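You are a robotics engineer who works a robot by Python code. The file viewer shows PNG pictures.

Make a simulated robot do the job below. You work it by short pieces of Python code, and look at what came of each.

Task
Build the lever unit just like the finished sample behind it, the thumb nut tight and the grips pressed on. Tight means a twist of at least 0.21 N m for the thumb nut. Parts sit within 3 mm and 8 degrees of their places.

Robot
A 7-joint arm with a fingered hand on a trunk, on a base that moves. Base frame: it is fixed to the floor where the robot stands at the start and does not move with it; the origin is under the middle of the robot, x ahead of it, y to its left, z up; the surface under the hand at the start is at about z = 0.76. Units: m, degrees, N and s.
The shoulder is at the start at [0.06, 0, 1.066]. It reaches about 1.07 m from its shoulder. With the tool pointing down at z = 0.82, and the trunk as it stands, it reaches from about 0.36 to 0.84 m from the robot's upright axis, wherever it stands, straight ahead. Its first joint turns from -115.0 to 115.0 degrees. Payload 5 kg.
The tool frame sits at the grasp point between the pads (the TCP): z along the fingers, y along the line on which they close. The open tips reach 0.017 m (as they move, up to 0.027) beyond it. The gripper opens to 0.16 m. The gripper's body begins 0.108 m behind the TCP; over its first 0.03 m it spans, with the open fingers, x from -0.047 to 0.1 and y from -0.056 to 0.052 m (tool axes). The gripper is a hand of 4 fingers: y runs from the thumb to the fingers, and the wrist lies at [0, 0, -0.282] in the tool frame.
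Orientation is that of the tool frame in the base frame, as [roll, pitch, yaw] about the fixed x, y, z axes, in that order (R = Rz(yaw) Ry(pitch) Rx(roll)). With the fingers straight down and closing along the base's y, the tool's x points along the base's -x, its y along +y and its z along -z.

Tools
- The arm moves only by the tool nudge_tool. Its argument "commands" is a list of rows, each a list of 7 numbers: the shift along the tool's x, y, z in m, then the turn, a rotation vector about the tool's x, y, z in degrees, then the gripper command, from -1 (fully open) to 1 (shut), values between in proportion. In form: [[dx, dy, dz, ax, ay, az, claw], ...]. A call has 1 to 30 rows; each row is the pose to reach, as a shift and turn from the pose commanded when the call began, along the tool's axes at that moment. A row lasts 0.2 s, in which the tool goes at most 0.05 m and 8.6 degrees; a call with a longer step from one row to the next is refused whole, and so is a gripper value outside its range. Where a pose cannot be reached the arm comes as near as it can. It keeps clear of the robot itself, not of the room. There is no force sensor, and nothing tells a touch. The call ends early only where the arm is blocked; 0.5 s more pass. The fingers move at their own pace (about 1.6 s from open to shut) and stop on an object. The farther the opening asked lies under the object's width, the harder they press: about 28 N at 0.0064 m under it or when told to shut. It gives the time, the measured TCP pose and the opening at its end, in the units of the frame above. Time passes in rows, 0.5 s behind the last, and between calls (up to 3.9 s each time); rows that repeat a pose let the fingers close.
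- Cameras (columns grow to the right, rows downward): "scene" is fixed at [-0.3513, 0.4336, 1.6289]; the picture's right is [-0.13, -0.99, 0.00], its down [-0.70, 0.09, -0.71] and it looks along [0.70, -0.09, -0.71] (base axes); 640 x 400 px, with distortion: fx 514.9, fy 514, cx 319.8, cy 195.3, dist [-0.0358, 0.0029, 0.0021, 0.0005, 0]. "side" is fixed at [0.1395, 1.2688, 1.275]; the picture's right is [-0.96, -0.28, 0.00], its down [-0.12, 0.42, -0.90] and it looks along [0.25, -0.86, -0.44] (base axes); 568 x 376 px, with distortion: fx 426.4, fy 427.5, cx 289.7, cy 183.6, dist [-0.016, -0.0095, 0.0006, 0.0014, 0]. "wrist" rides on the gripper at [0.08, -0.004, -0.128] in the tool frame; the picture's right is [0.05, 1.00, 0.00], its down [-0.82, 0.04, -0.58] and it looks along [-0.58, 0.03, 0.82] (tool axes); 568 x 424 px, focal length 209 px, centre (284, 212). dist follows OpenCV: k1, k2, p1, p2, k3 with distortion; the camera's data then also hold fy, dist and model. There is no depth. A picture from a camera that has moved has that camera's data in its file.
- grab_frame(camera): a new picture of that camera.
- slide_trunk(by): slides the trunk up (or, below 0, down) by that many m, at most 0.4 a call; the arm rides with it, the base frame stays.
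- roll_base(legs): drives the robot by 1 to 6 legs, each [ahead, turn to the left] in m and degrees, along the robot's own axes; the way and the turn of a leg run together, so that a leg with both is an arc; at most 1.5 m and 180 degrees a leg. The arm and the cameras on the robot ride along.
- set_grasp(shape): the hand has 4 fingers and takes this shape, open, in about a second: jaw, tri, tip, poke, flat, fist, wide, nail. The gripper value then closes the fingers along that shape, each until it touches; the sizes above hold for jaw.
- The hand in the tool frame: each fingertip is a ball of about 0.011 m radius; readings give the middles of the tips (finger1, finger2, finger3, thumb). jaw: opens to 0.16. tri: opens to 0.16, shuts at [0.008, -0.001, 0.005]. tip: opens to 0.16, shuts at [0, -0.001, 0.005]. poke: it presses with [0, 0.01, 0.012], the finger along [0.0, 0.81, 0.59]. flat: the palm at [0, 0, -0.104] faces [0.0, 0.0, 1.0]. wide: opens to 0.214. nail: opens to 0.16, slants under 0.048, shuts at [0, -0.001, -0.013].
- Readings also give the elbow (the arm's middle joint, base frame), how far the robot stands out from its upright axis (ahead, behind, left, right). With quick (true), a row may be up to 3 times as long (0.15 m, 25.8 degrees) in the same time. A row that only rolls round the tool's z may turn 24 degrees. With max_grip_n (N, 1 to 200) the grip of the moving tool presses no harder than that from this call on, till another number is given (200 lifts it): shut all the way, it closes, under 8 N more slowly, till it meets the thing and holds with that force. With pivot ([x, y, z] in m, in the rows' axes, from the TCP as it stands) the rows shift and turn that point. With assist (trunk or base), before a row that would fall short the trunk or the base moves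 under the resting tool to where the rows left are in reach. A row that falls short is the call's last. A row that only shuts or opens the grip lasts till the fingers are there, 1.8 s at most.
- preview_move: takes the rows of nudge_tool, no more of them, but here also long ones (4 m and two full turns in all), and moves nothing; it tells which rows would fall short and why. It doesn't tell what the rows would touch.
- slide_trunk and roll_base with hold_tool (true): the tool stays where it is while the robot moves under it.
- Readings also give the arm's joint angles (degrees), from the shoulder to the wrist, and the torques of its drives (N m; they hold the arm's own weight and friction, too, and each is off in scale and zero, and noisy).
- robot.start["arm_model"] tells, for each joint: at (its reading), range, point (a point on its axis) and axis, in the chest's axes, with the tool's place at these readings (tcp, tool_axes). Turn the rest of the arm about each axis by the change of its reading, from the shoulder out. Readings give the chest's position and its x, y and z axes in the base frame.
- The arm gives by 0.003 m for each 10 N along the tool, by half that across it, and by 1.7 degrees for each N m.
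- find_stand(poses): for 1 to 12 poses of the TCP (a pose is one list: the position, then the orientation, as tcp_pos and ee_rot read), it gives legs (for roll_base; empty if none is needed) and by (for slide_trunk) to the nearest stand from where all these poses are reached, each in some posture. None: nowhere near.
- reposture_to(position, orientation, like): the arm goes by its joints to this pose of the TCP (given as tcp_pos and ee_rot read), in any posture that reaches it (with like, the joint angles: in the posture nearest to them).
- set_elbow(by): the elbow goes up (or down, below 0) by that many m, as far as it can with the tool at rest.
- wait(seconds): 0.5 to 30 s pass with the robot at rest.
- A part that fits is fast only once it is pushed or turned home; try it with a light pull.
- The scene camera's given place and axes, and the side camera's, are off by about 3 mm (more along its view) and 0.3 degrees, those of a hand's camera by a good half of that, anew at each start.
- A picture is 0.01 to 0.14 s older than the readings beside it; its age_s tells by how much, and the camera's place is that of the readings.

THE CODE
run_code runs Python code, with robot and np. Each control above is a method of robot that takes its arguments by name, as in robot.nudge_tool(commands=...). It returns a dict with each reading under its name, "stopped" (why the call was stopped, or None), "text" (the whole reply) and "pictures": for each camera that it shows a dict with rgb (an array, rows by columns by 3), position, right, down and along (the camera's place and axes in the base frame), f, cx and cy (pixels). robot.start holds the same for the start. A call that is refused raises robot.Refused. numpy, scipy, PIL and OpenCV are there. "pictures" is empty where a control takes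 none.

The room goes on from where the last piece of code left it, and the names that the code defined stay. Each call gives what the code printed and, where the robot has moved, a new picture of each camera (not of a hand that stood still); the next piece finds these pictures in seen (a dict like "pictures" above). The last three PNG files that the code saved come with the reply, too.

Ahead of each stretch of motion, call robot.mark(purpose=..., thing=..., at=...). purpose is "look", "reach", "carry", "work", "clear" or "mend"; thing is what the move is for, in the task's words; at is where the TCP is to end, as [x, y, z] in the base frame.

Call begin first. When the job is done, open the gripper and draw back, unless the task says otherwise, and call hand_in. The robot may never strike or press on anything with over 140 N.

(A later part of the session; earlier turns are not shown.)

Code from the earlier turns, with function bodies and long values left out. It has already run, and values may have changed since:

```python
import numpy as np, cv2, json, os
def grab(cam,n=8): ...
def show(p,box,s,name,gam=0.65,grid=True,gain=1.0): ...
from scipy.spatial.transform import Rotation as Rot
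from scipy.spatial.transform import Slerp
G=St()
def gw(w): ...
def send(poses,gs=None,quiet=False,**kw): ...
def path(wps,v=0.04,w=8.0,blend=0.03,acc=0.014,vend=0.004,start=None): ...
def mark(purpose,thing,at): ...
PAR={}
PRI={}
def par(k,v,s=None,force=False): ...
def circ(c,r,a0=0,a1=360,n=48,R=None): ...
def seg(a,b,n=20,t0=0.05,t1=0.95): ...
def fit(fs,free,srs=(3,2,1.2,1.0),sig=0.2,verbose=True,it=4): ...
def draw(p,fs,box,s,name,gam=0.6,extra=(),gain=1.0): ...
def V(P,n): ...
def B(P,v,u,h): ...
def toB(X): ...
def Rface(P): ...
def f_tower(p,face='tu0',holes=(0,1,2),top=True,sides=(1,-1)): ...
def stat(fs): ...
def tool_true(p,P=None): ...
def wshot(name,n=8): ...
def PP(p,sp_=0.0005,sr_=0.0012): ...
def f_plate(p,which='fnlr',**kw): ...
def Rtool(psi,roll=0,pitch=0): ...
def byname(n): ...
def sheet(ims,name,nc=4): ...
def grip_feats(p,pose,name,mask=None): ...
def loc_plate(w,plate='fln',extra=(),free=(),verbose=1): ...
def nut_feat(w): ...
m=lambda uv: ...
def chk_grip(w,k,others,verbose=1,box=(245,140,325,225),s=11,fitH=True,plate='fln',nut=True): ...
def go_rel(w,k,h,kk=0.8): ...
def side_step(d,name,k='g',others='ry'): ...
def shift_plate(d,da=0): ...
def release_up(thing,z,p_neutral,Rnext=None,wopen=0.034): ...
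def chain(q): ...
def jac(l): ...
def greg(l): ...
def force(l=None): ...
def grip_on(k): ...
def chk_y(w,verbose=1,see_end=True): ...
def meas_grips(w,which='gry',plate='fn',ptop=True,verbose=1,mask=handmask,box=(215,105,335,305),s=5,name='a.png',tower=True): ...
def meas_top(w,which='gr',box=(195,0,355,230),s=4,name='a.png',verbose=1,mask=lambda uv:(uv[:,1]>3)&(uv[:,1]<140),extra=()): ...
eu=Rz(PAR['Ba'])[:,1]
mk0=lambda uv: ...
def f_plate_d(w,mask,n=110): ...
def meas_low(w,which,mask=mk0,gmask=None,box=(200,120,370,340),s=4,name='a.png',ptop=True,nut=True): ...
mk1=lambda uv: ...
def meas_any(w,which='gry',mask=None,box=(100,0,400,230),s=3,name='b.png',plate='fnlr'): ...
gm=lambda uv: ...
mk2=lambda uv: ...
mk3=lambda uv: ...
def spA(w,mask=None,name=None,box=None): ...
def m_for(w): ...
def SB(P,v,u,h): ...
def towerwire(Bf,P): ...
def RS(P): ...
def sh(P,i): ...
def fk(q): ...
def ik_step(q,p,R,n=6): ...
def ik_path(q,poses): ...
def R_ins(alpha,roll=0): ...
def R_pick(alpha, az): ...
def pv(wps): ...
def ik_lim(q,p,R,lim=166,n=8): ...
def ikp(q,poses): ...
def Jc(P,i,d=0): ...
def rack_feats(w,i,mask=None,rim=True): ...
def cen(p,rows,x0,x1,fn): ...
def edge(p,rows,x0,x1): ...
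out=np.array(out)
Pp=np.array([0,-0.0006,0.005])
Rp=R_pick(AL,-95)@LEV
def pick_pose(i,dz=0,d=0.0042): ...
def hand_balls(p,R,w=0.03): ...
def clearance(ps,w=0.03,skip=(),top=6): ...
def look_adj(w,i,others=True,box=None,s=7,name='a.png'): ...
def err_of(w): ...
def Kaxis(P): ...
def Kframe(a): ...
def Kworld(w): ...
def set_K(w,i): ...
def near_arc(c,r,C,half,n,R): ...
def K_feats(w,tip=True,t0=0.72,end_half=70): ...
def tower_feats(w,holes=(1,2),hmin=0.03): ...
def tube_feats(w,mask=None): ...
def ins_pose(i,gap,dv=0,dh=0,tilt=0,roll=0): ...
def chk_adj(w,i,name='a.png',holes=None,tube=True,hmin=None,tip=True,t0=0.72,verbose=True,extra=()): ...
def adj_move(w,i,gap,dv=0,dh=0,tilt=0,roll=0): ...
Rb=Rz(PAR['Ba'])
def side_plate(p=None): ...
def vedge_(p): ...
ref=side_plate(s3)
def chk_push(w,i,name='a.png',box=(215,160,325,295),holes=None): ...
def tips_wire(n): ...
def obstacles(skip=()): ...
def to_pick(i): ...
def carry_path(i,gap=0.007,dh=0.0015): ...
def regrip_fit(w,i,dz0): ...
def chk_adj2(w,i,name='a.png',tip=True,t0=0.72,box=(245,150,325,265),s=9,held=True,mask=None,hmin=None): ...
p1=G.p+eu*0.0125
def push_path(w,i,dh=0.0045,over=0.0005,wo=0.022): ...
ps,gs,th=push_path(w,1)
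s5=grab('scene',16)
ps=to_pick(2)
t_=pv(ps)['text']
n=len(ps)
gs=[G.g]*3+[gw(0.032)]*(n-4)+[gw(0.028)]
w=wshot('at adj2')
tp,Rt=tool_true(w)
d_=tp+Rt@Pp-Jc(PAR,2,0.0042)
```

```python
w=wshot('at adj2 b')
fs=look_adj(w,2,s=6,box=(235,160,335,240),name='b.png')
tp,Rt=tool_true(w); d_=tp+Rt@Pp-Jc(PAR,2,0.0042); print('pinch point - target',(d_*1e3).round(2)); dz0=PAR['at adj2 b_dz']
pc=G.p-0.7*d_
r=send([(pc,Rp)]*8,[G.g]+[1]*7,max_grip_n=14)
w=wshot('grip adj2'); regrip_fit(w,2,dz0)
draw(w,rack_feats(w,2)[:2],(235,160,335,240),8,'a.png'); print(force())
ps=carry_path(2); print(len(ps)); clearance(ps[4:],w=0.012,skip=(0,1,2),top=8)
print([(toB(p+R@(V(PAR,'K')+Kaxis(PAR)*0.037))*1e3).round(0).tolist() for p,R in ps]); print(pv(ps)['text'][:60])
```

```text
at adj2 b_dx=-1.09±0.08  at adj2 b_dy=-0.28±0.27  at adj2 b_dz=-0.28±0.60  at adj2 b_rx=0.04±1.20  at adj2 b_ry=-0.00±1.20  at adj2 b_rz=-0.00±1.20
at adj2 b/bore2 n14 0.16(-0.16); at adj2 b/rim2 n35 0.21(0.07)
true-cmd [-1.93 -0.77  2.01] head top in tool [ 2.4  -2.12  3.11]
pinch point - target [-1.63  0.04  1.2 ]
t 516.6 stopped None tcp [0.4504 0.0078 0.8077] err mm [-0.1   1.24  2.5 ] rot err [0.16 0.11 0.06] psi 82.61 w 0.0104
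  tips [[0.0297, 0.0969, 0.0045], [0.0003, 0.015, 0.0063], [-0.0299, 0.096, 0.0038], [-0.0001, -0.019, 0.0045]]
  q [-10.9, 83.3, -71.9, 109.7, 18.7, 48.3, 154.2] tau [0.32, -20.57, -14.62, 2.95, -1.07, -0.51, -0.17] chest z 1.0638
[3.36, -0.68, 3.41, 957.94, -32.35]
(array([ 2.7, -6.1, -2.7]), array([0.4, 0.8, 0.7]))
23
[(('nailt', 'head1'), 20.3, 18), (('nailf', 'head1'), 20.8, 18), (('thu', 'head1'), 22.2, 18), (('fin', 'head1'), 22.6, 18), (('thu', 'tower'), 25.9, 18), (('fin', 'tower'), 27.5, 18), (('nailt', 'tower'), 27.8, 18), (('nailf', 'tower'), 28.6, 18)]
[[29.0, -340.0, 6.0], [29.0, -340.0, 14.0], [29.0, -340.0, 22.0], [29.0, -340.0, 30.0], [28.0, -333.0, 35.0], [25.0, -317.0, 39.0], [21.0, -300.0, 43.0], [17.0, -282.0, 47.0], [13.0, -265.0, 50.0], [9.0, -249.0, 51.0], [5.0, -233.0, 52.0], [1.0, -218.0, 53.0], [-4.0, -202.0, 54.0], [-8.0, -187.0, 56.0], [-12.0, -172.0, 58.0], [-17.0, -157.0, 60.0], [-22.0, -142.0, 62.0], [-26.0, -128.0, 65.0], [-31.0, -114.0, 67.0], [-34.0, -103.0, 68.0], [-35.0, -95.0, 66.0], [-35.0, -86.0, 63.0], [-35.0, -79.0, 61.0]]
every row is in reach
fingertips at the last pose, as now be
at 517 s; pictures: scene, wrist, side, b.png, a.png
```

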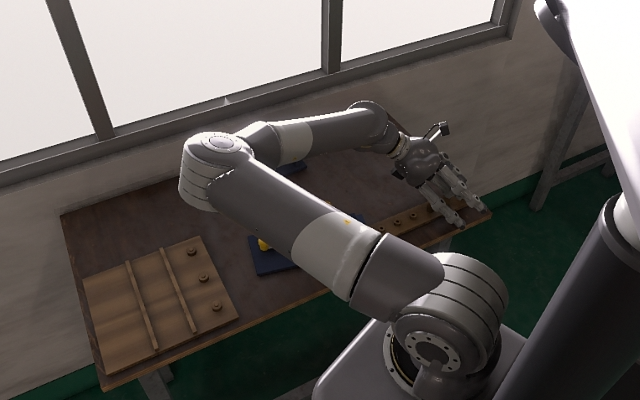

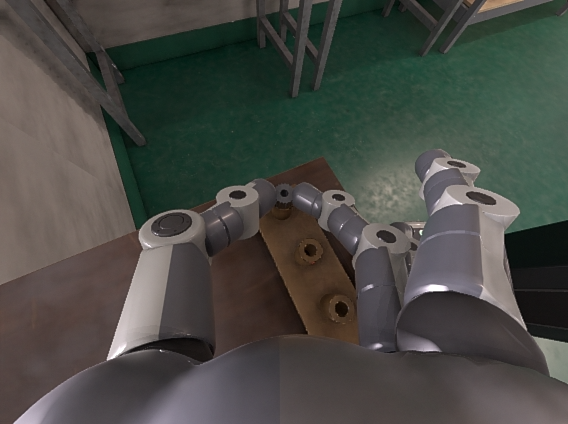

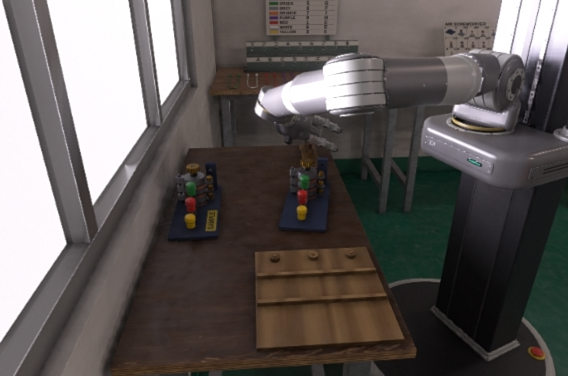

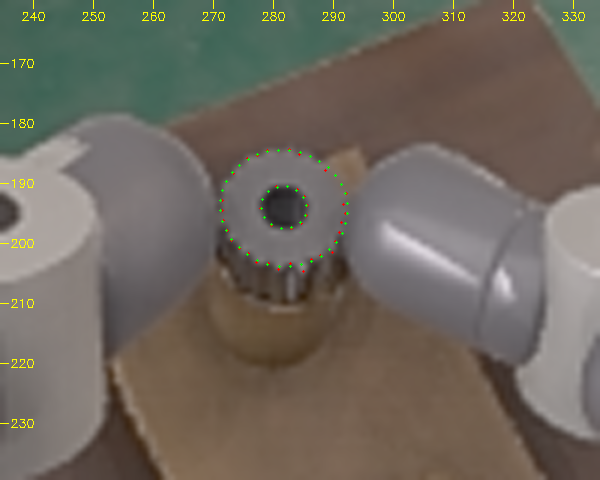

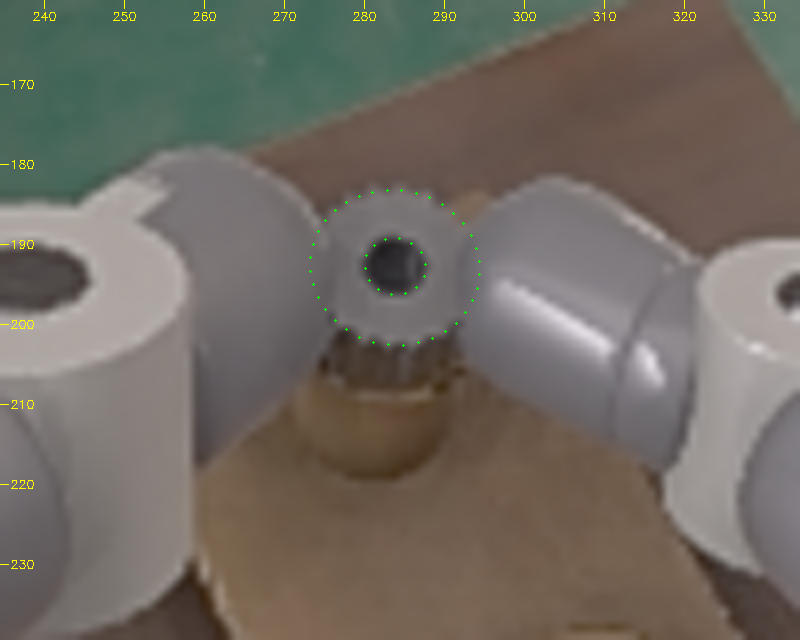

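```python
G_=G.p.copy()
def carry_path2(i,gap=0.006,dh=0.0005):
    pi_,Ri=ins_pose(i,gap,0,dh); pi_=pi_+Rb@np.array([0.0013,0.0006,-0.001])
    top=G.p+[0,0,0.033]; Rm=Slerp([0,1],Rot.from_matrix([G.R,Ri]))
    m1=np.r_[G.p[:2]*0.75+pi_[:2]*0.25,0.856]; m2=pi_-eu*0.025; m2[2]=pi_[2]+0.008
    p1=path([(top,G.R.copy())],v=0.008,acc=0.004,vend=0.008)
    return p1+path([(top+[0,0,0.004],G.R.copy()),(m1,Rm(0.25).as_matrix()),(m2,Rm(0.94).as_matrix()),(pi_,Ri,0.01)],v=0.025,w=6,blend=0.012,start=p1[-1])
ps=carry_path2(2)
mark('carry','adjuster',ins_pose(2,-0.016)[0])
r=send(ps,1)
w=wshot('adj2 before',12); print(force())
t=chk_adj2(w,2,box=(245,130,325,240))
print(side_plate()-ref)
```

```text
t 521.8 stopped None tcp [0.3509 0.2127 0.8357] err mm [-0.25 -2.03  0.87] rot err [-0.03  0.08  0.03] psi 100.99 w 0.0104
  tips [[0.0303, 0.0947, 0.005], [0.0003, 0.015, 0.0063], [-0.0306, 0.0937, 0.0048], [-0.0001, -0.019, 0.0045]]
  q [30.2, 34.7, -41.4, 123.5, 28.9, 82.6, 79.5] tau [0.59, -18.14, -4.53, -2.98, 0.34, 1.28, -0.05] chest z 1.0638
(array([ 0.3,  6.7, -9.7]), array([0.4, 0.5, 0.9]))
tip-hole (v,u,h) [-0.48 -5.67  0.02] axis [-0.3 -0.3]
adj2 before/tside1 n5 0.08(0.08); adj2 before/tside-1 n5 0.10(-0.10); adj2 before/ttop n12 0.10(-0.07); adj2 before/ttopfar n10 0.13(0.11); adj2 before/plr n30 0.22(-0.16); adj2 before/foot n6 0.67(0.67); adj2 before/Kbore n16 0.09(0.09); adj2 before/Krim n17 0.21(-0.15); adj2 before/Ksil n12 0.06(0.01); adj2 before/Kend n11 0.10(0.08)
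thumb [ -18.  -110.4   61.9] true-cmd [-1.61 -0.1   0.99] d [-1.32, 1.68, 0.12, -0.85, -0.99, 0.61]
[ 0.    0.1  -0.01 -0.02]
at 522 s; pictures: scene, wrist, side, a.png
```

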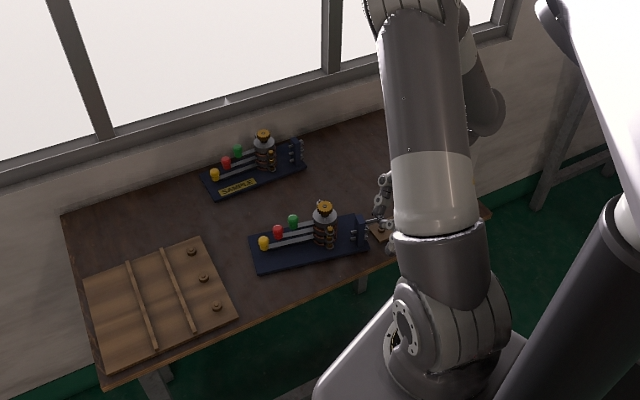

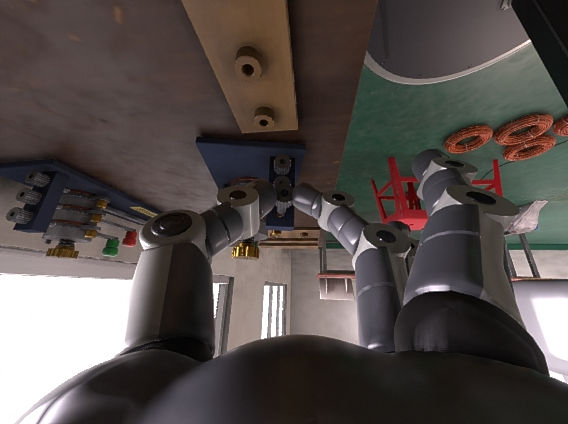

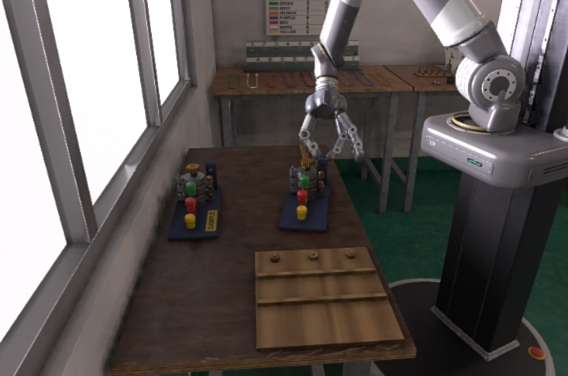

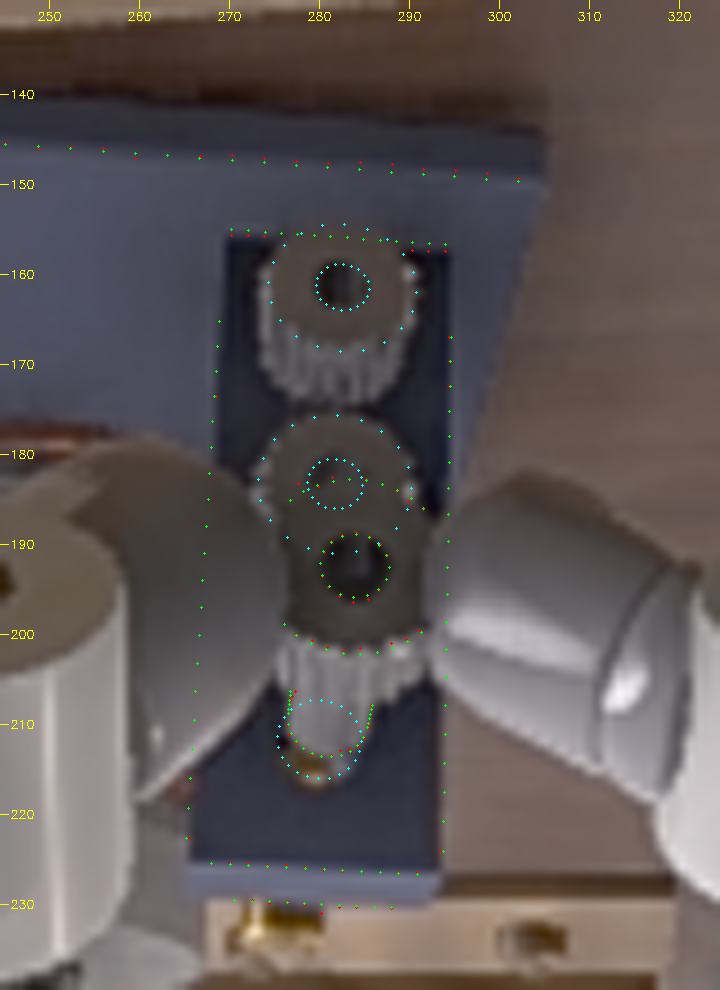

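```python
PRI['Kp']=(PAR['Kp'],0.003); PRI['Kq']=(PAR['Kq'],0.003)
p0=G.p+Rb@np.array([0.0004,0.002,0.0001]); p1=p0+eu*0.0052
mark('carry','adjuster',p1)
r=send([(p0,G.R.copy())]+[(p0+(p1-p0)*s_,G.R.copy()) for s_ in(0.4,0.75,1.0)],1)
w=wshot('adj2 in 1',12); print(force()); t=chk_adj2(w,2,tip=False,box=(245,130,325,240)); print(side_plate()-ref)
```

```text
t 522.9 stopped None tcp [0.35   0.2219 0.8363] err mm [-0.45  0.05  1.38] rot err [-0.03  0.15  0.05] psi 101.00 w 0.0104
  tips [[0.0303, 0.0947, 0.005], [0.0003, 0.015, 0.0063], [-0.0306, 0.0937, 0.0048], [-0.0001, -0.019, 0.0045]]
  q [29.0, 34.2, -41.4, 124.3, 29.7, 81.9, 80.2] tau [-0.17, -18.78, -5.01, -2.64, 0.26, 1.05, 0.03] chest z 1.0638
(array([  0.2,   6.1, -10.1]), array([0.4, 0.5, 0.9]))
tip-hole (v,u,h) [0.23 2.24 0.38] axis [-0.3 -0.4]
adj2 in 1/tside1 n6 0.15(-0.02); adj2 in 1/tside-1 n6 0.07(0.02); adj2 in 1/ttop n12 0.12(-0.12); adj2 in 1/ttopfar n9 0.24(0.24); adj2 in 1/plr n29 0.54(-0.44); adj2 in 1/foot n6 0.34(0.34); adj2 in 1/Kbore n16 0.10(0.10); adj2 in 1/Krim n18 0.27(-0.26)
thumb [ -17.3 -102.4   62.3] true-cmd [-1.28  0.65  1.26] d [-0.91, 0.39, -0.11, -1.5, -1.86, 0.5]
[-0.03  0.08  0.02 -0.01]
at 523 s; pictures: scene, wrist, side, a.png
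```

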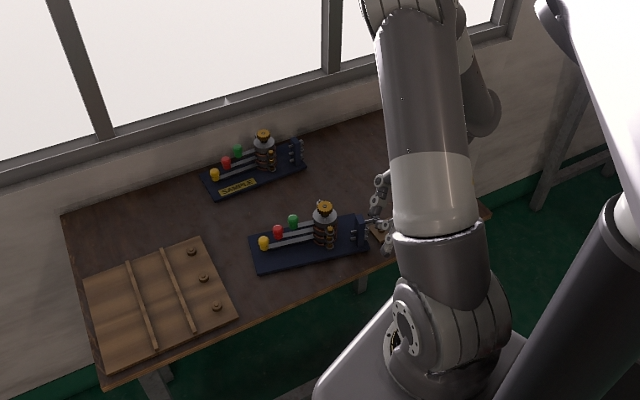

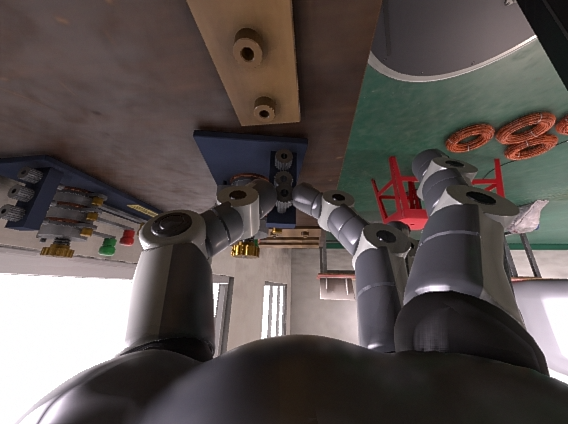

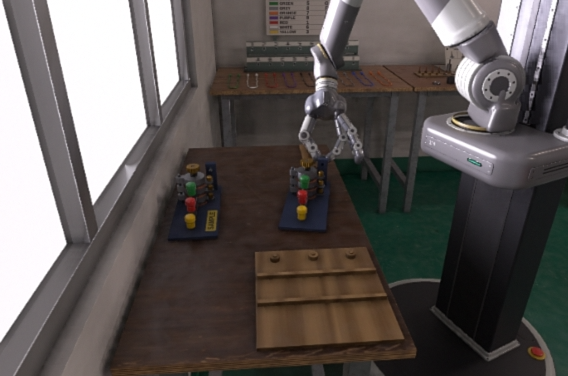

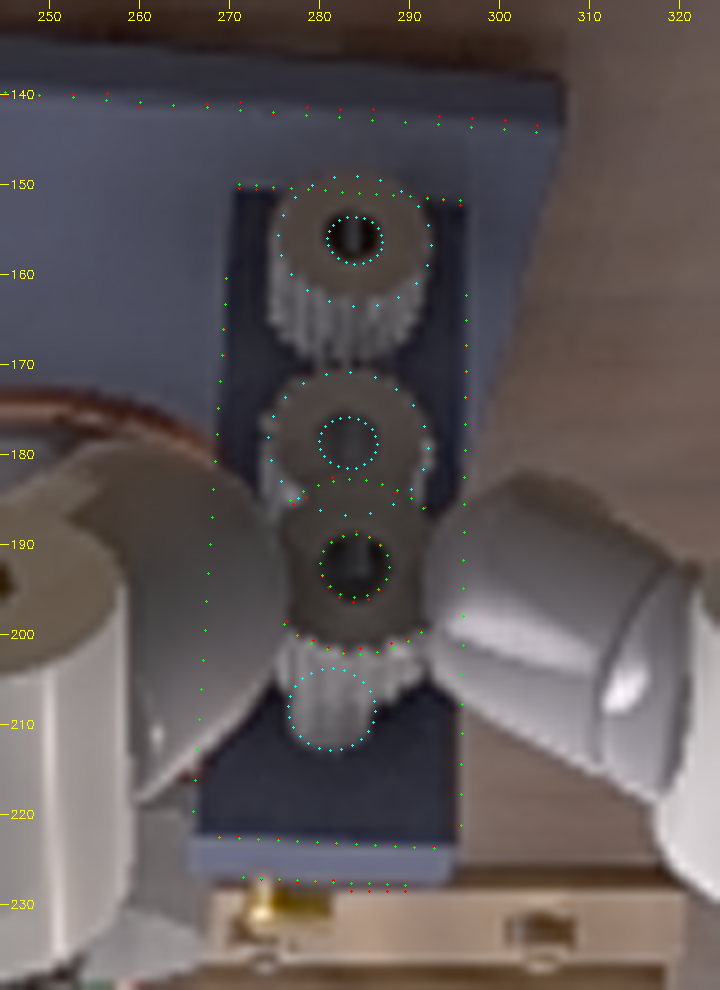

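```python
p1=G.p+Rb@np.array([-0.0001,0.0145,-0.0002])
mark('carry','adjuster',p1)
ps=path([(p1,G.R.copy())],v=0.004,acc=0.003,vend=0.0015)
r=send(ps,1)
w=wshot('adj2 in 2',12); print(force()); t=chk_adj2(w,2,tip=False,box=(245,120,325,235),hmin=0.006); print(side_plate()-ref)
ps,gs,th=push_path(w,2,over=0.0003)
print([(toB(p+R@th-(w['cp']-tool_true(w)[0]))*1e3).round(1).tolist() for p,R in ps])
```

```text
t 524.0 stopped None tcp [0.3481 0.2368 0.8356] err mm [0.04 0.63 0.85] rot err [ 0.03  0.18 -0.01] psi 100.95 w 0.0104
  tips [[0.0303, 0.0947, 0.005], [0.0003, 0.015, 0.0063], [-0.0306, 0.0937, 0.0048], [-0.0001, -0.019, 0.0045]]
  q [27.2, 33.5, -41.3, 125.5, 31.1, 80.7, 81.3] tau [-0.21, -18.38, -4.33, -2.54, 0.31, 1.09, -0.06] chest z 1.0638
(array([  0.3,   6.9, -10.9]), array([0.4, 0.5, 0.9]))
tip-hole (v,u,h) [ 0.32 16.4  -0.27] axis [-0.3 -0.3]
adj2 in 2/tside1 n9 0.14(0.06); adj2 in 2/tside-1 n9 0.07(-0.07); adj2 in 2/ttop n12 0.10(-0.09); adj2 in 2/ttopfar n10 0.21(0.21); adj2 in 2/plr n29 0.46(-0.46); adj2 in 2/foot n6 0.31(0.31); adj2 in 2/Kbore n16 0.15(0.13); adj2 in 2/Krim n20 0.34(-0.33)
thumb [-17.2 -88.4  61.6] true-cmd [-1.05  0.19  0.78] d [-1.1, -0.61, -0.06, -1.58, -1.99, 1.36]
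[ 0.03  0.13 -0.01 -0.01]
[[-12.2, -88.6, 62.0], [-12.2, -88.6, 62.0], [-12.2, -95.8, 63.0], [-12.3, -104.0, 64.2], [-15.6, -110.2, 65.0], [-23.6, -112.1, 65.0], [-30.9, -111.8, 65.0], [-35.9, -110.4, 65.0], [-36.1, -106.7, 65.0], [-36.1, -103.1, 65.0], [-36.1, -99.5, 65.0], [-36.1, -96.4, 65.0]]
at 524 s; pictures: scene, wrist, side, a.png
```

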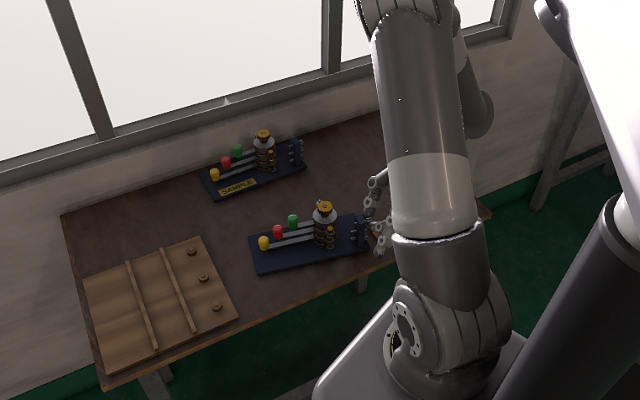

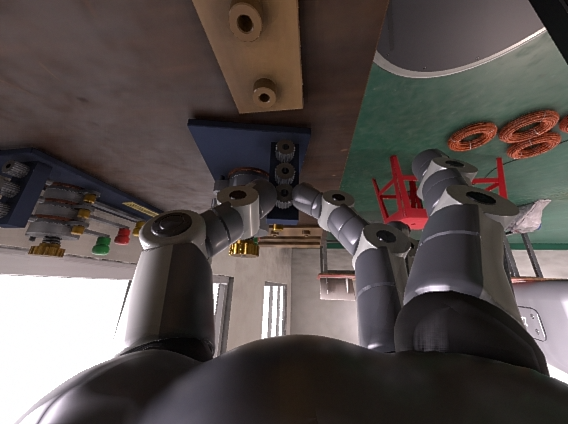

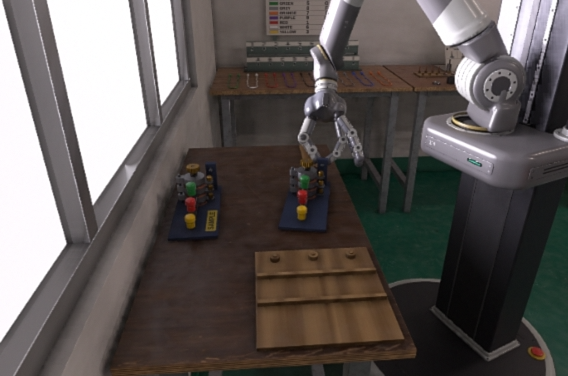

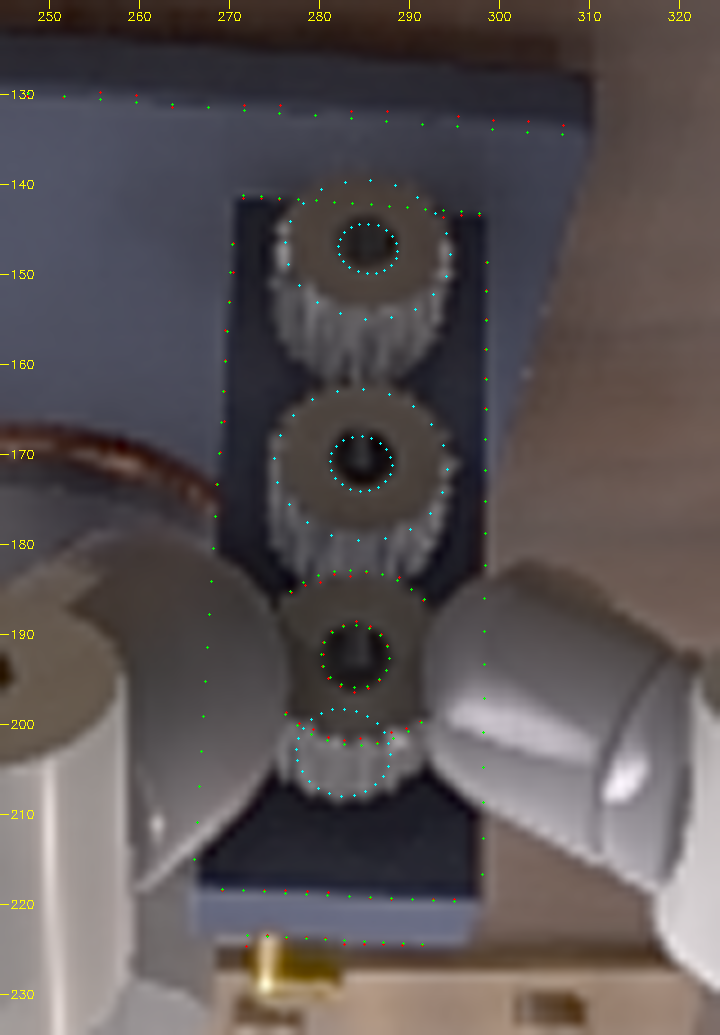

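```python
mark('work','adjuster',ps[-1][0])
r=send(ps,gs)
w=wshot('adj2 pushed',12); print(force()); print(side_plate()-ref)
s5=grab('scene',16); draw(s5,[],(340,207,380,247),18,'b.png',gam=0.6,extra=tips_wire(3))
show(w,(215,120,325,250),7,'a.png',gam=0.55)
```

```text
t 527.5 stopped None tcp [0.3278 0.2226 0.838 ] err mm [ 2.23 -2.12  0.22] rot err [-0.01  0.16 -0.06] psi 100.90 w 0.0229
  tips [[0.0297, 0.1237, -0.0132], [-0.0001, 0.0203, 0.0061], [-0.0298, 0.1248, -0.0149], [0.0, -0.0226, 0.0037]]
  q [28.3, 32.0, -42.6, 128.0, 29.7, 80.1, 79.5] tau [-2.12, -17.65, -2.69, -1.56, 0.34, 1.86, -0.09] chest z 1.0638
(array([ -0.3,  10.9, -11.1]), array([0.4, 0.6, 1. ]))
[ 0.05  0.09  0.06 -0.02]
at 528 s; pictures: scene, wrist, side, b.png, a.png
```

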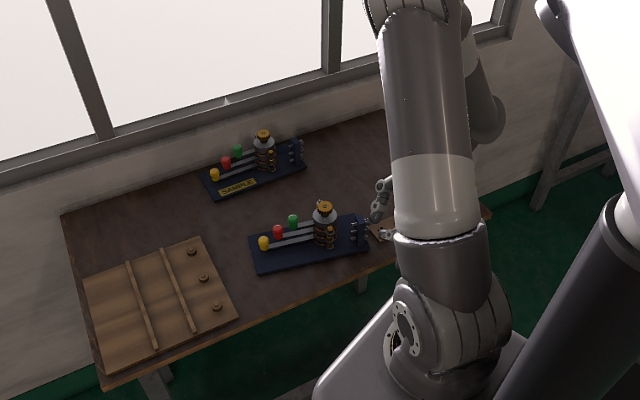

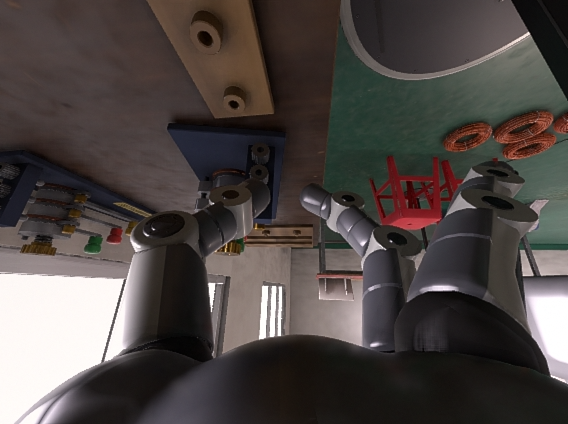

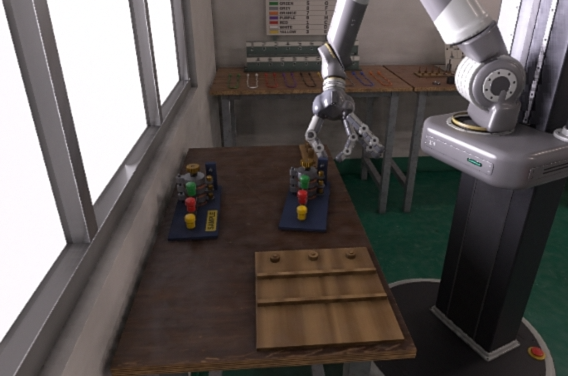

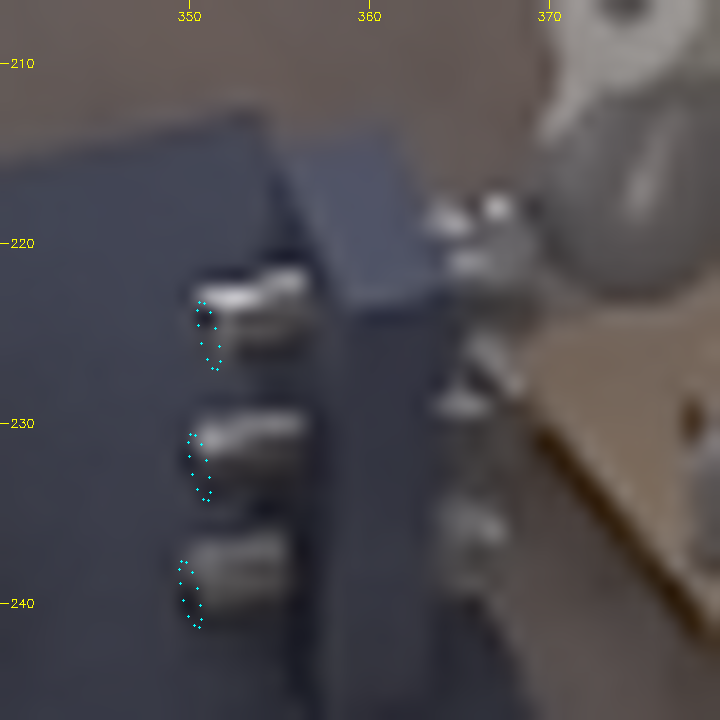

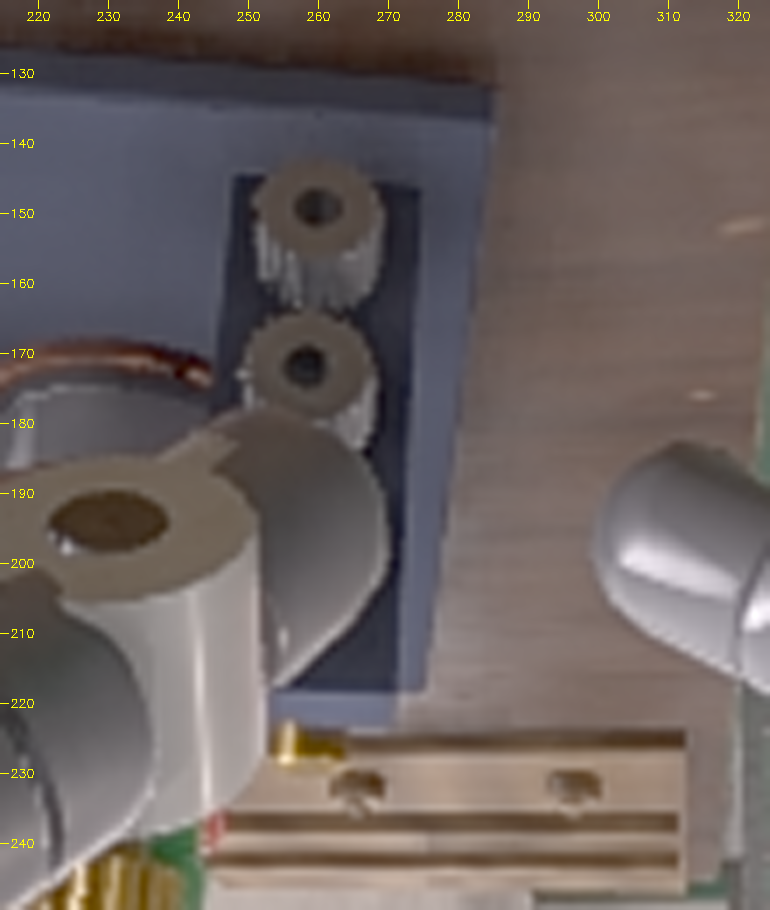

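```python
NDONE=3
Rf=Rtool(99); pf=B(PAR,-0.02,-0.045,0.185)
b0=G.p-eu*0.006; Rm=Slerp([0,1],Rot.from_matrix([G.R,Rf]))
ps=[(b0,G.R.copy())]+path([(G.p-eu*0.02+[0,0,0.012],G.R.copy()),(B(PAR,-0.045,-0.11,0.15),Rm(0.45).as_matrix()),(pf,Rf)],v=0.028,w=6.5,blend=0.02,start=(b0,G.R))
n=len(ps); gs=[G.g]*3+list(np.linspace(G.g,-1,n-3+1)[1:]); gs[-2]=-1
for (p,R),g_ in list(zip(ps,gs))[1:]: clearance([(p,R)],w=(1-g_)*0.08,skip=(0,1,2),top=2)
t_=pv(ps)['text']; assert t_.startswith('every row'),t_
mark('clear','lever unit',pf)
r=send(ps,gs)
w=wshot('final',16); sF=grab('scene',16); dF=grab('side',16); print(side_plate(dF)-ref)
show(w,(20,40,400,300),3,'a.png',gam=0.6)
show(sF,(185,120,385,285),6,'b.png',gam=0.6)
show(dF,(160,145,340,245),6,'c.png',gam=0.6)
```

```text
[(('thu', 'head2'), 12.8, 0), (('nailt', 'head2'), 15.7, 0)]
[(('nailt', 'head2'), 24.0, 0), (('thu', 'head2'), 25.4, 0)]
[(('nailt', 'head2'), 43.6, 0), (('nailt', 'tower'), 44.0, 0)]
[(('nailt', 'tower'), 63.8, 0), (('thu', 'tower'), 66.7, 0)]
[(('nailt', 'stack'), 77.3, 0), (('nailt', 'tower'), 78.2, 0)]
[(('nailt', 'nut'), 81.7, 0), (('nailt', 'stack'), 81.8, 0)]
[(('nailt', 'stack'), 93.0, 0), (('nailt', 'nut'), 93.2, 0)]
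[(('nailt', 'nut'), 95.2, 0), (('nailt', 'stack'), 96.2, 0)]
t 529.8 stopped None tcp [0.3563 0.2849 0.9552] err mm [ 0.83  0.01 -0.12] rot err [0.09 0.16 0.09] psi 99.09 w 0.1396
  tips [[0.0297, 0.1237, -0.0132], [-0.0002, 0.0862, 0.0071], [-0.0298, 0.1248, -0.0149], [-0.0009, -0.0853, 0.0054]]
  q [-17.1, 2.0, -52.0, 127.2, -14.2, 60.4, 161.0] tau [-0.26, -8.1, -0.01, -6.88, 0.15, 0.08, -0.15] chest z 1.0636
[0.02 0.05 0.03 0.  ]
at 530 s; pictures: scene, wrist, side, a.png, b.png, c.png
```

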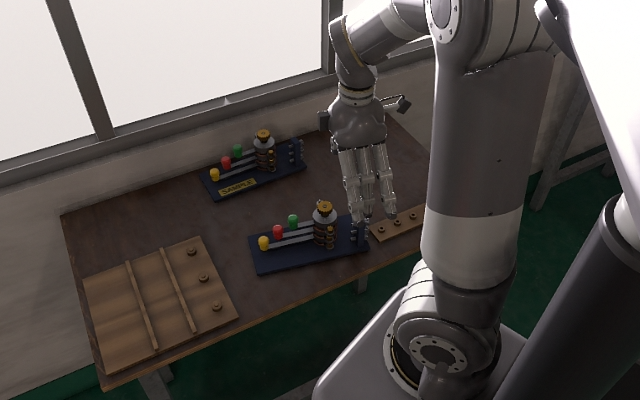

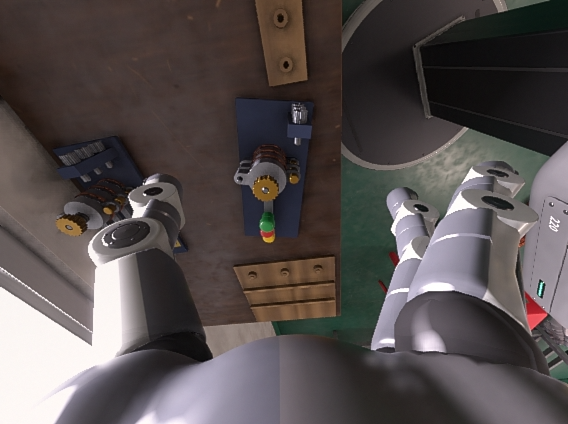

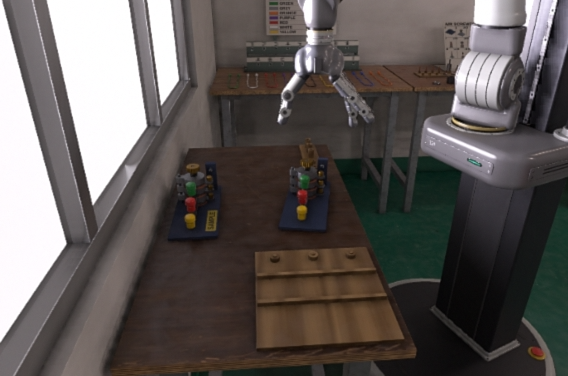

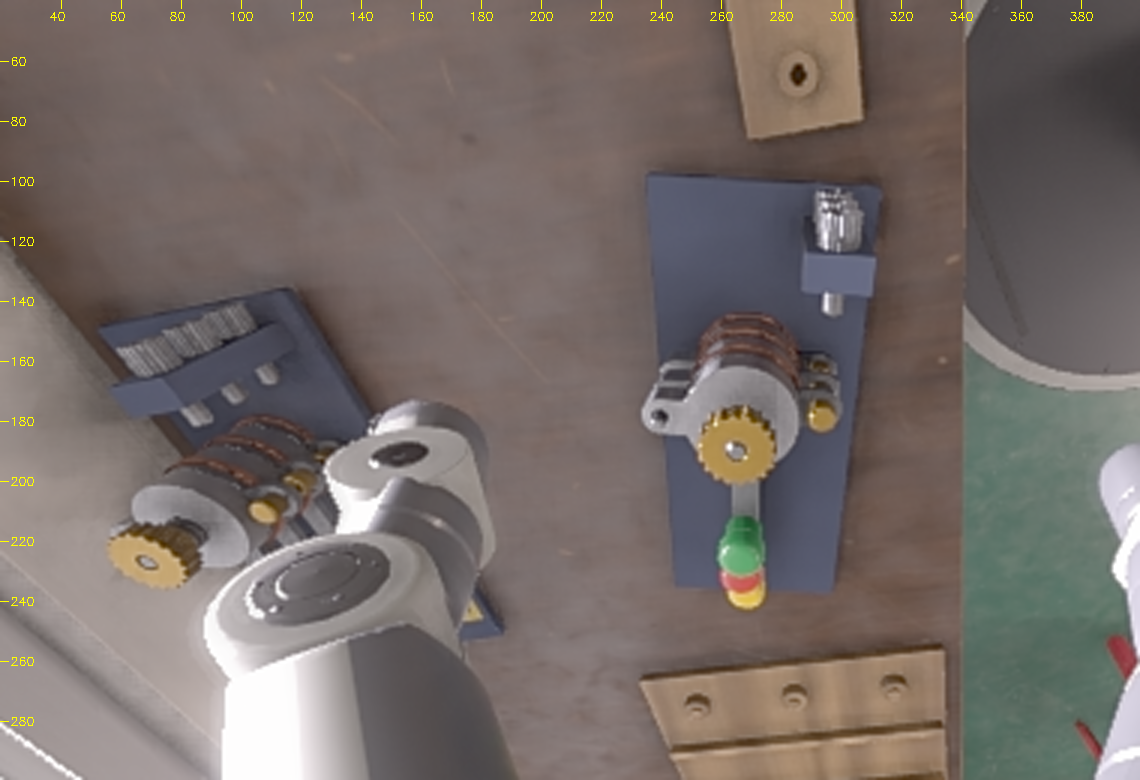

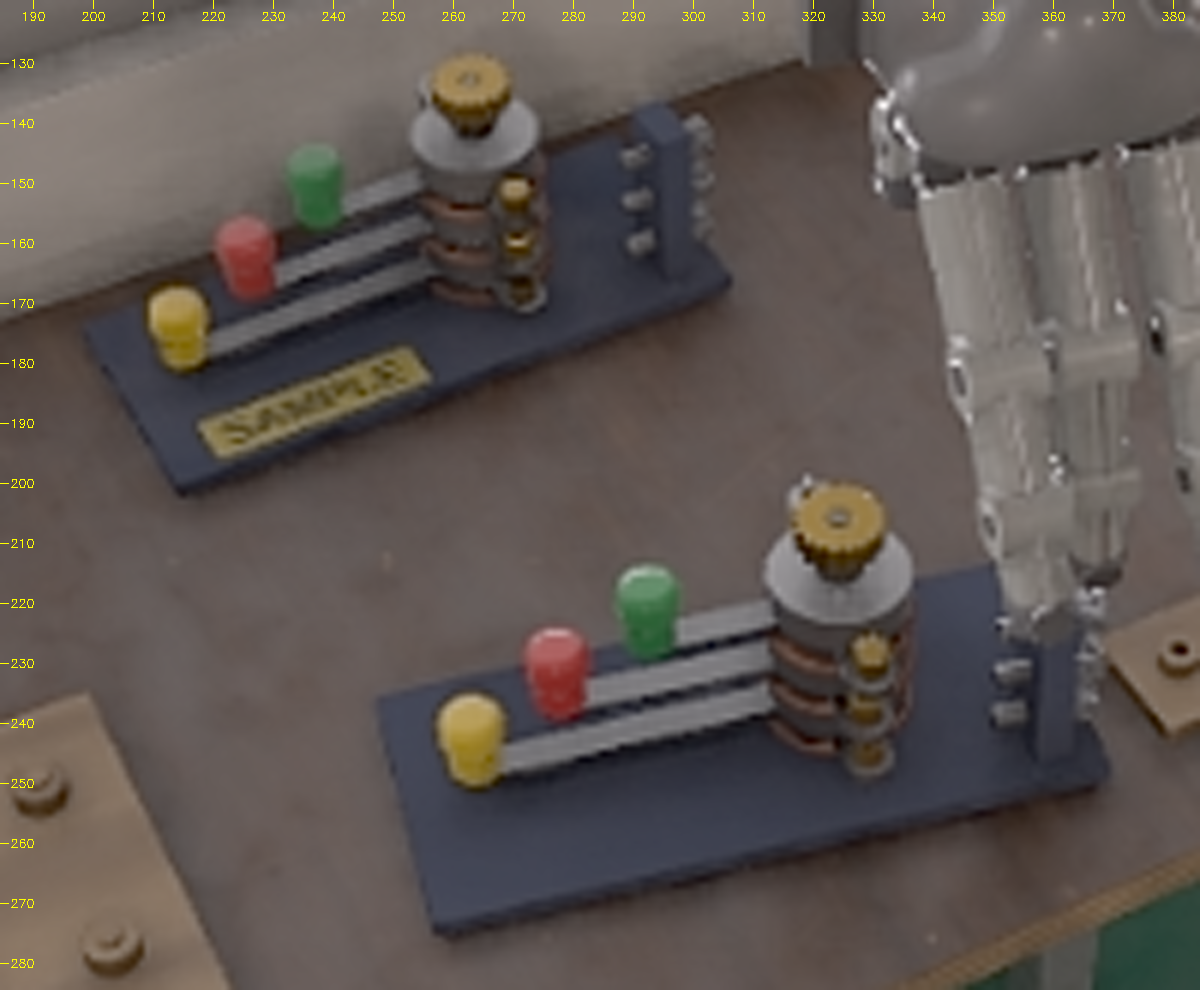

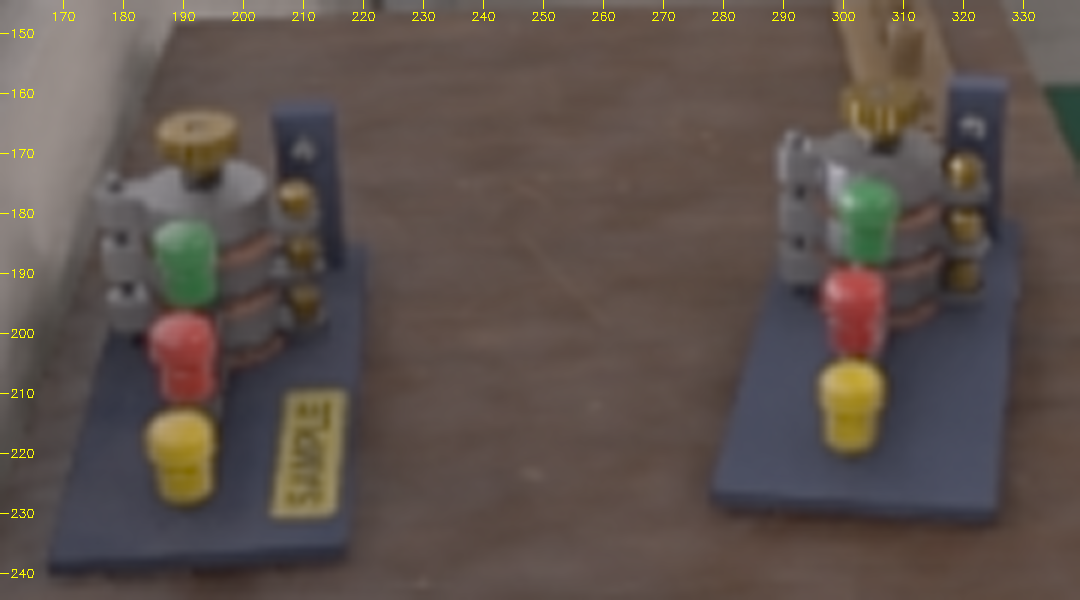

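```python
w=byname('final'); ks=PP(w,0.002,0.002)
g=f_plate(w,'fnr')
m=lambda uv:(uv[:,1]<158)|(uv[:,1]>192)
for f in g: f.mask=(lambda uv:m(uv)&~((uv[:,0]>286)&(uv[:,0]<313)&(uv[:,1]>95)&(uv[:,1]<142))); f.w=0.5
g+=f_tower(w,holes=(),top=True,sides=())+nut_feat(w)
fit(g,ks,srs=(3,2,1.2,1),verbose=0); stat(g)
ex=tips_wire(3)[2:]+[circ(B(PAR,PAR['tv'],PAR['tu1']-PAR['aL'],PAR['h1']+j*PAR['hp']),PAR['aR'],0,180,14,R=Rface(PAR))[0] for j in range(3)]
a=draw(w,g,(275,92,320,152),14,None,extra=ex); b=show(w,(275,92,320,152),14,None,gam=0.6); sheet([a,b],'a.png',2)
# grips and nut on both units, in the fixed cameras, each against its own plate and nut
def unit_fit(Bf,pre,ang):
    fs=[]
    for k in 'gry':
        for a_,v_ in(('v',0.0),('u',PAR['P'+k+'u']),('h',PAR['P'+k+'h'])): par(pre+k+a_,v_,0.004,True)
    par(pre+'nh',0.0937,0.004,True)
    for p in(sF,dF):
        for k in 'gry':
            fs+=grip_feats(p,(lambda P,k=k:(Bf(P,P[pre+k+'v'],P[pre+k+'u'],P[pre+k+'h']),np.eye(3))),k)[1:]
    fit(fs,[pre+k+a_ for k in 'gry' for a_ in 'vuh'],srs=(1.5,1.2,1),verbose=0)
    print(pre,{k:[round(float(PAR[pre+k+a_])*1e3,1) for a_ in 'vuh'] for k in 'gry'}); return fs
f1=unit_fit(B,'Um',0); f2=unit_fit(SB,'Us',0)
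def outline(Bf): return [seg(Bf(PAR,v_,-PAR['u0'],0),Bf(PAR,v_,PAR['u1'],0),25,0,1)[0] for v_ in(-PAR['v0'],PAR['v1'])]+[circ(Bf(PAR,0,0,0.0937),0.0158,n=20)[0]]
draw(dF,f1+f2,(160,145,340,245),7,'b.png',extra=outline(B)+outline(SB))
draw(sF,f1+f2,(190,120,380,280),6,'c.png',extra=outline(B)+outline(SB))
d=np.array([cen(dF,(207,217),290,312,lambda a:a[...,0]+a[...,1]-2*a[...,2]),cen(dF,(191,201),291,312,lambda a:a[...,0]-a[...,1]),cen(dF,(178,187),293,314,lambda a:a[...,1]-a[...,0])])-out[1][:3]; print('grips moved since retightening, px',d.round(2))
```

```text
final/plf n28 0.18(0.04); final/pln n21 0.10(0.03); final/plr n13 0.73(0.73); final/ttoptu0 n10 0.18(-0.01); final/ttoptu1 n10 0.07(-0.03); final/nutbore n16 0.25(0.00)
Um {'g': [-0.2, 67.1, 55.1], 'r': [1.7, 99.3, 32.7], 'y': [-0.4, 131.7, 9.7]}
Us {'g': [1.6, 67.7, 56.4], 'r': [1.7, 99.7, 32.9], 'y': [1.5, 131.6, 9.9]}
grips moved since retightening, px [ 0.1  0.1 -0. ]
at 530 s; pictures: a.png, b.png, c.png
```

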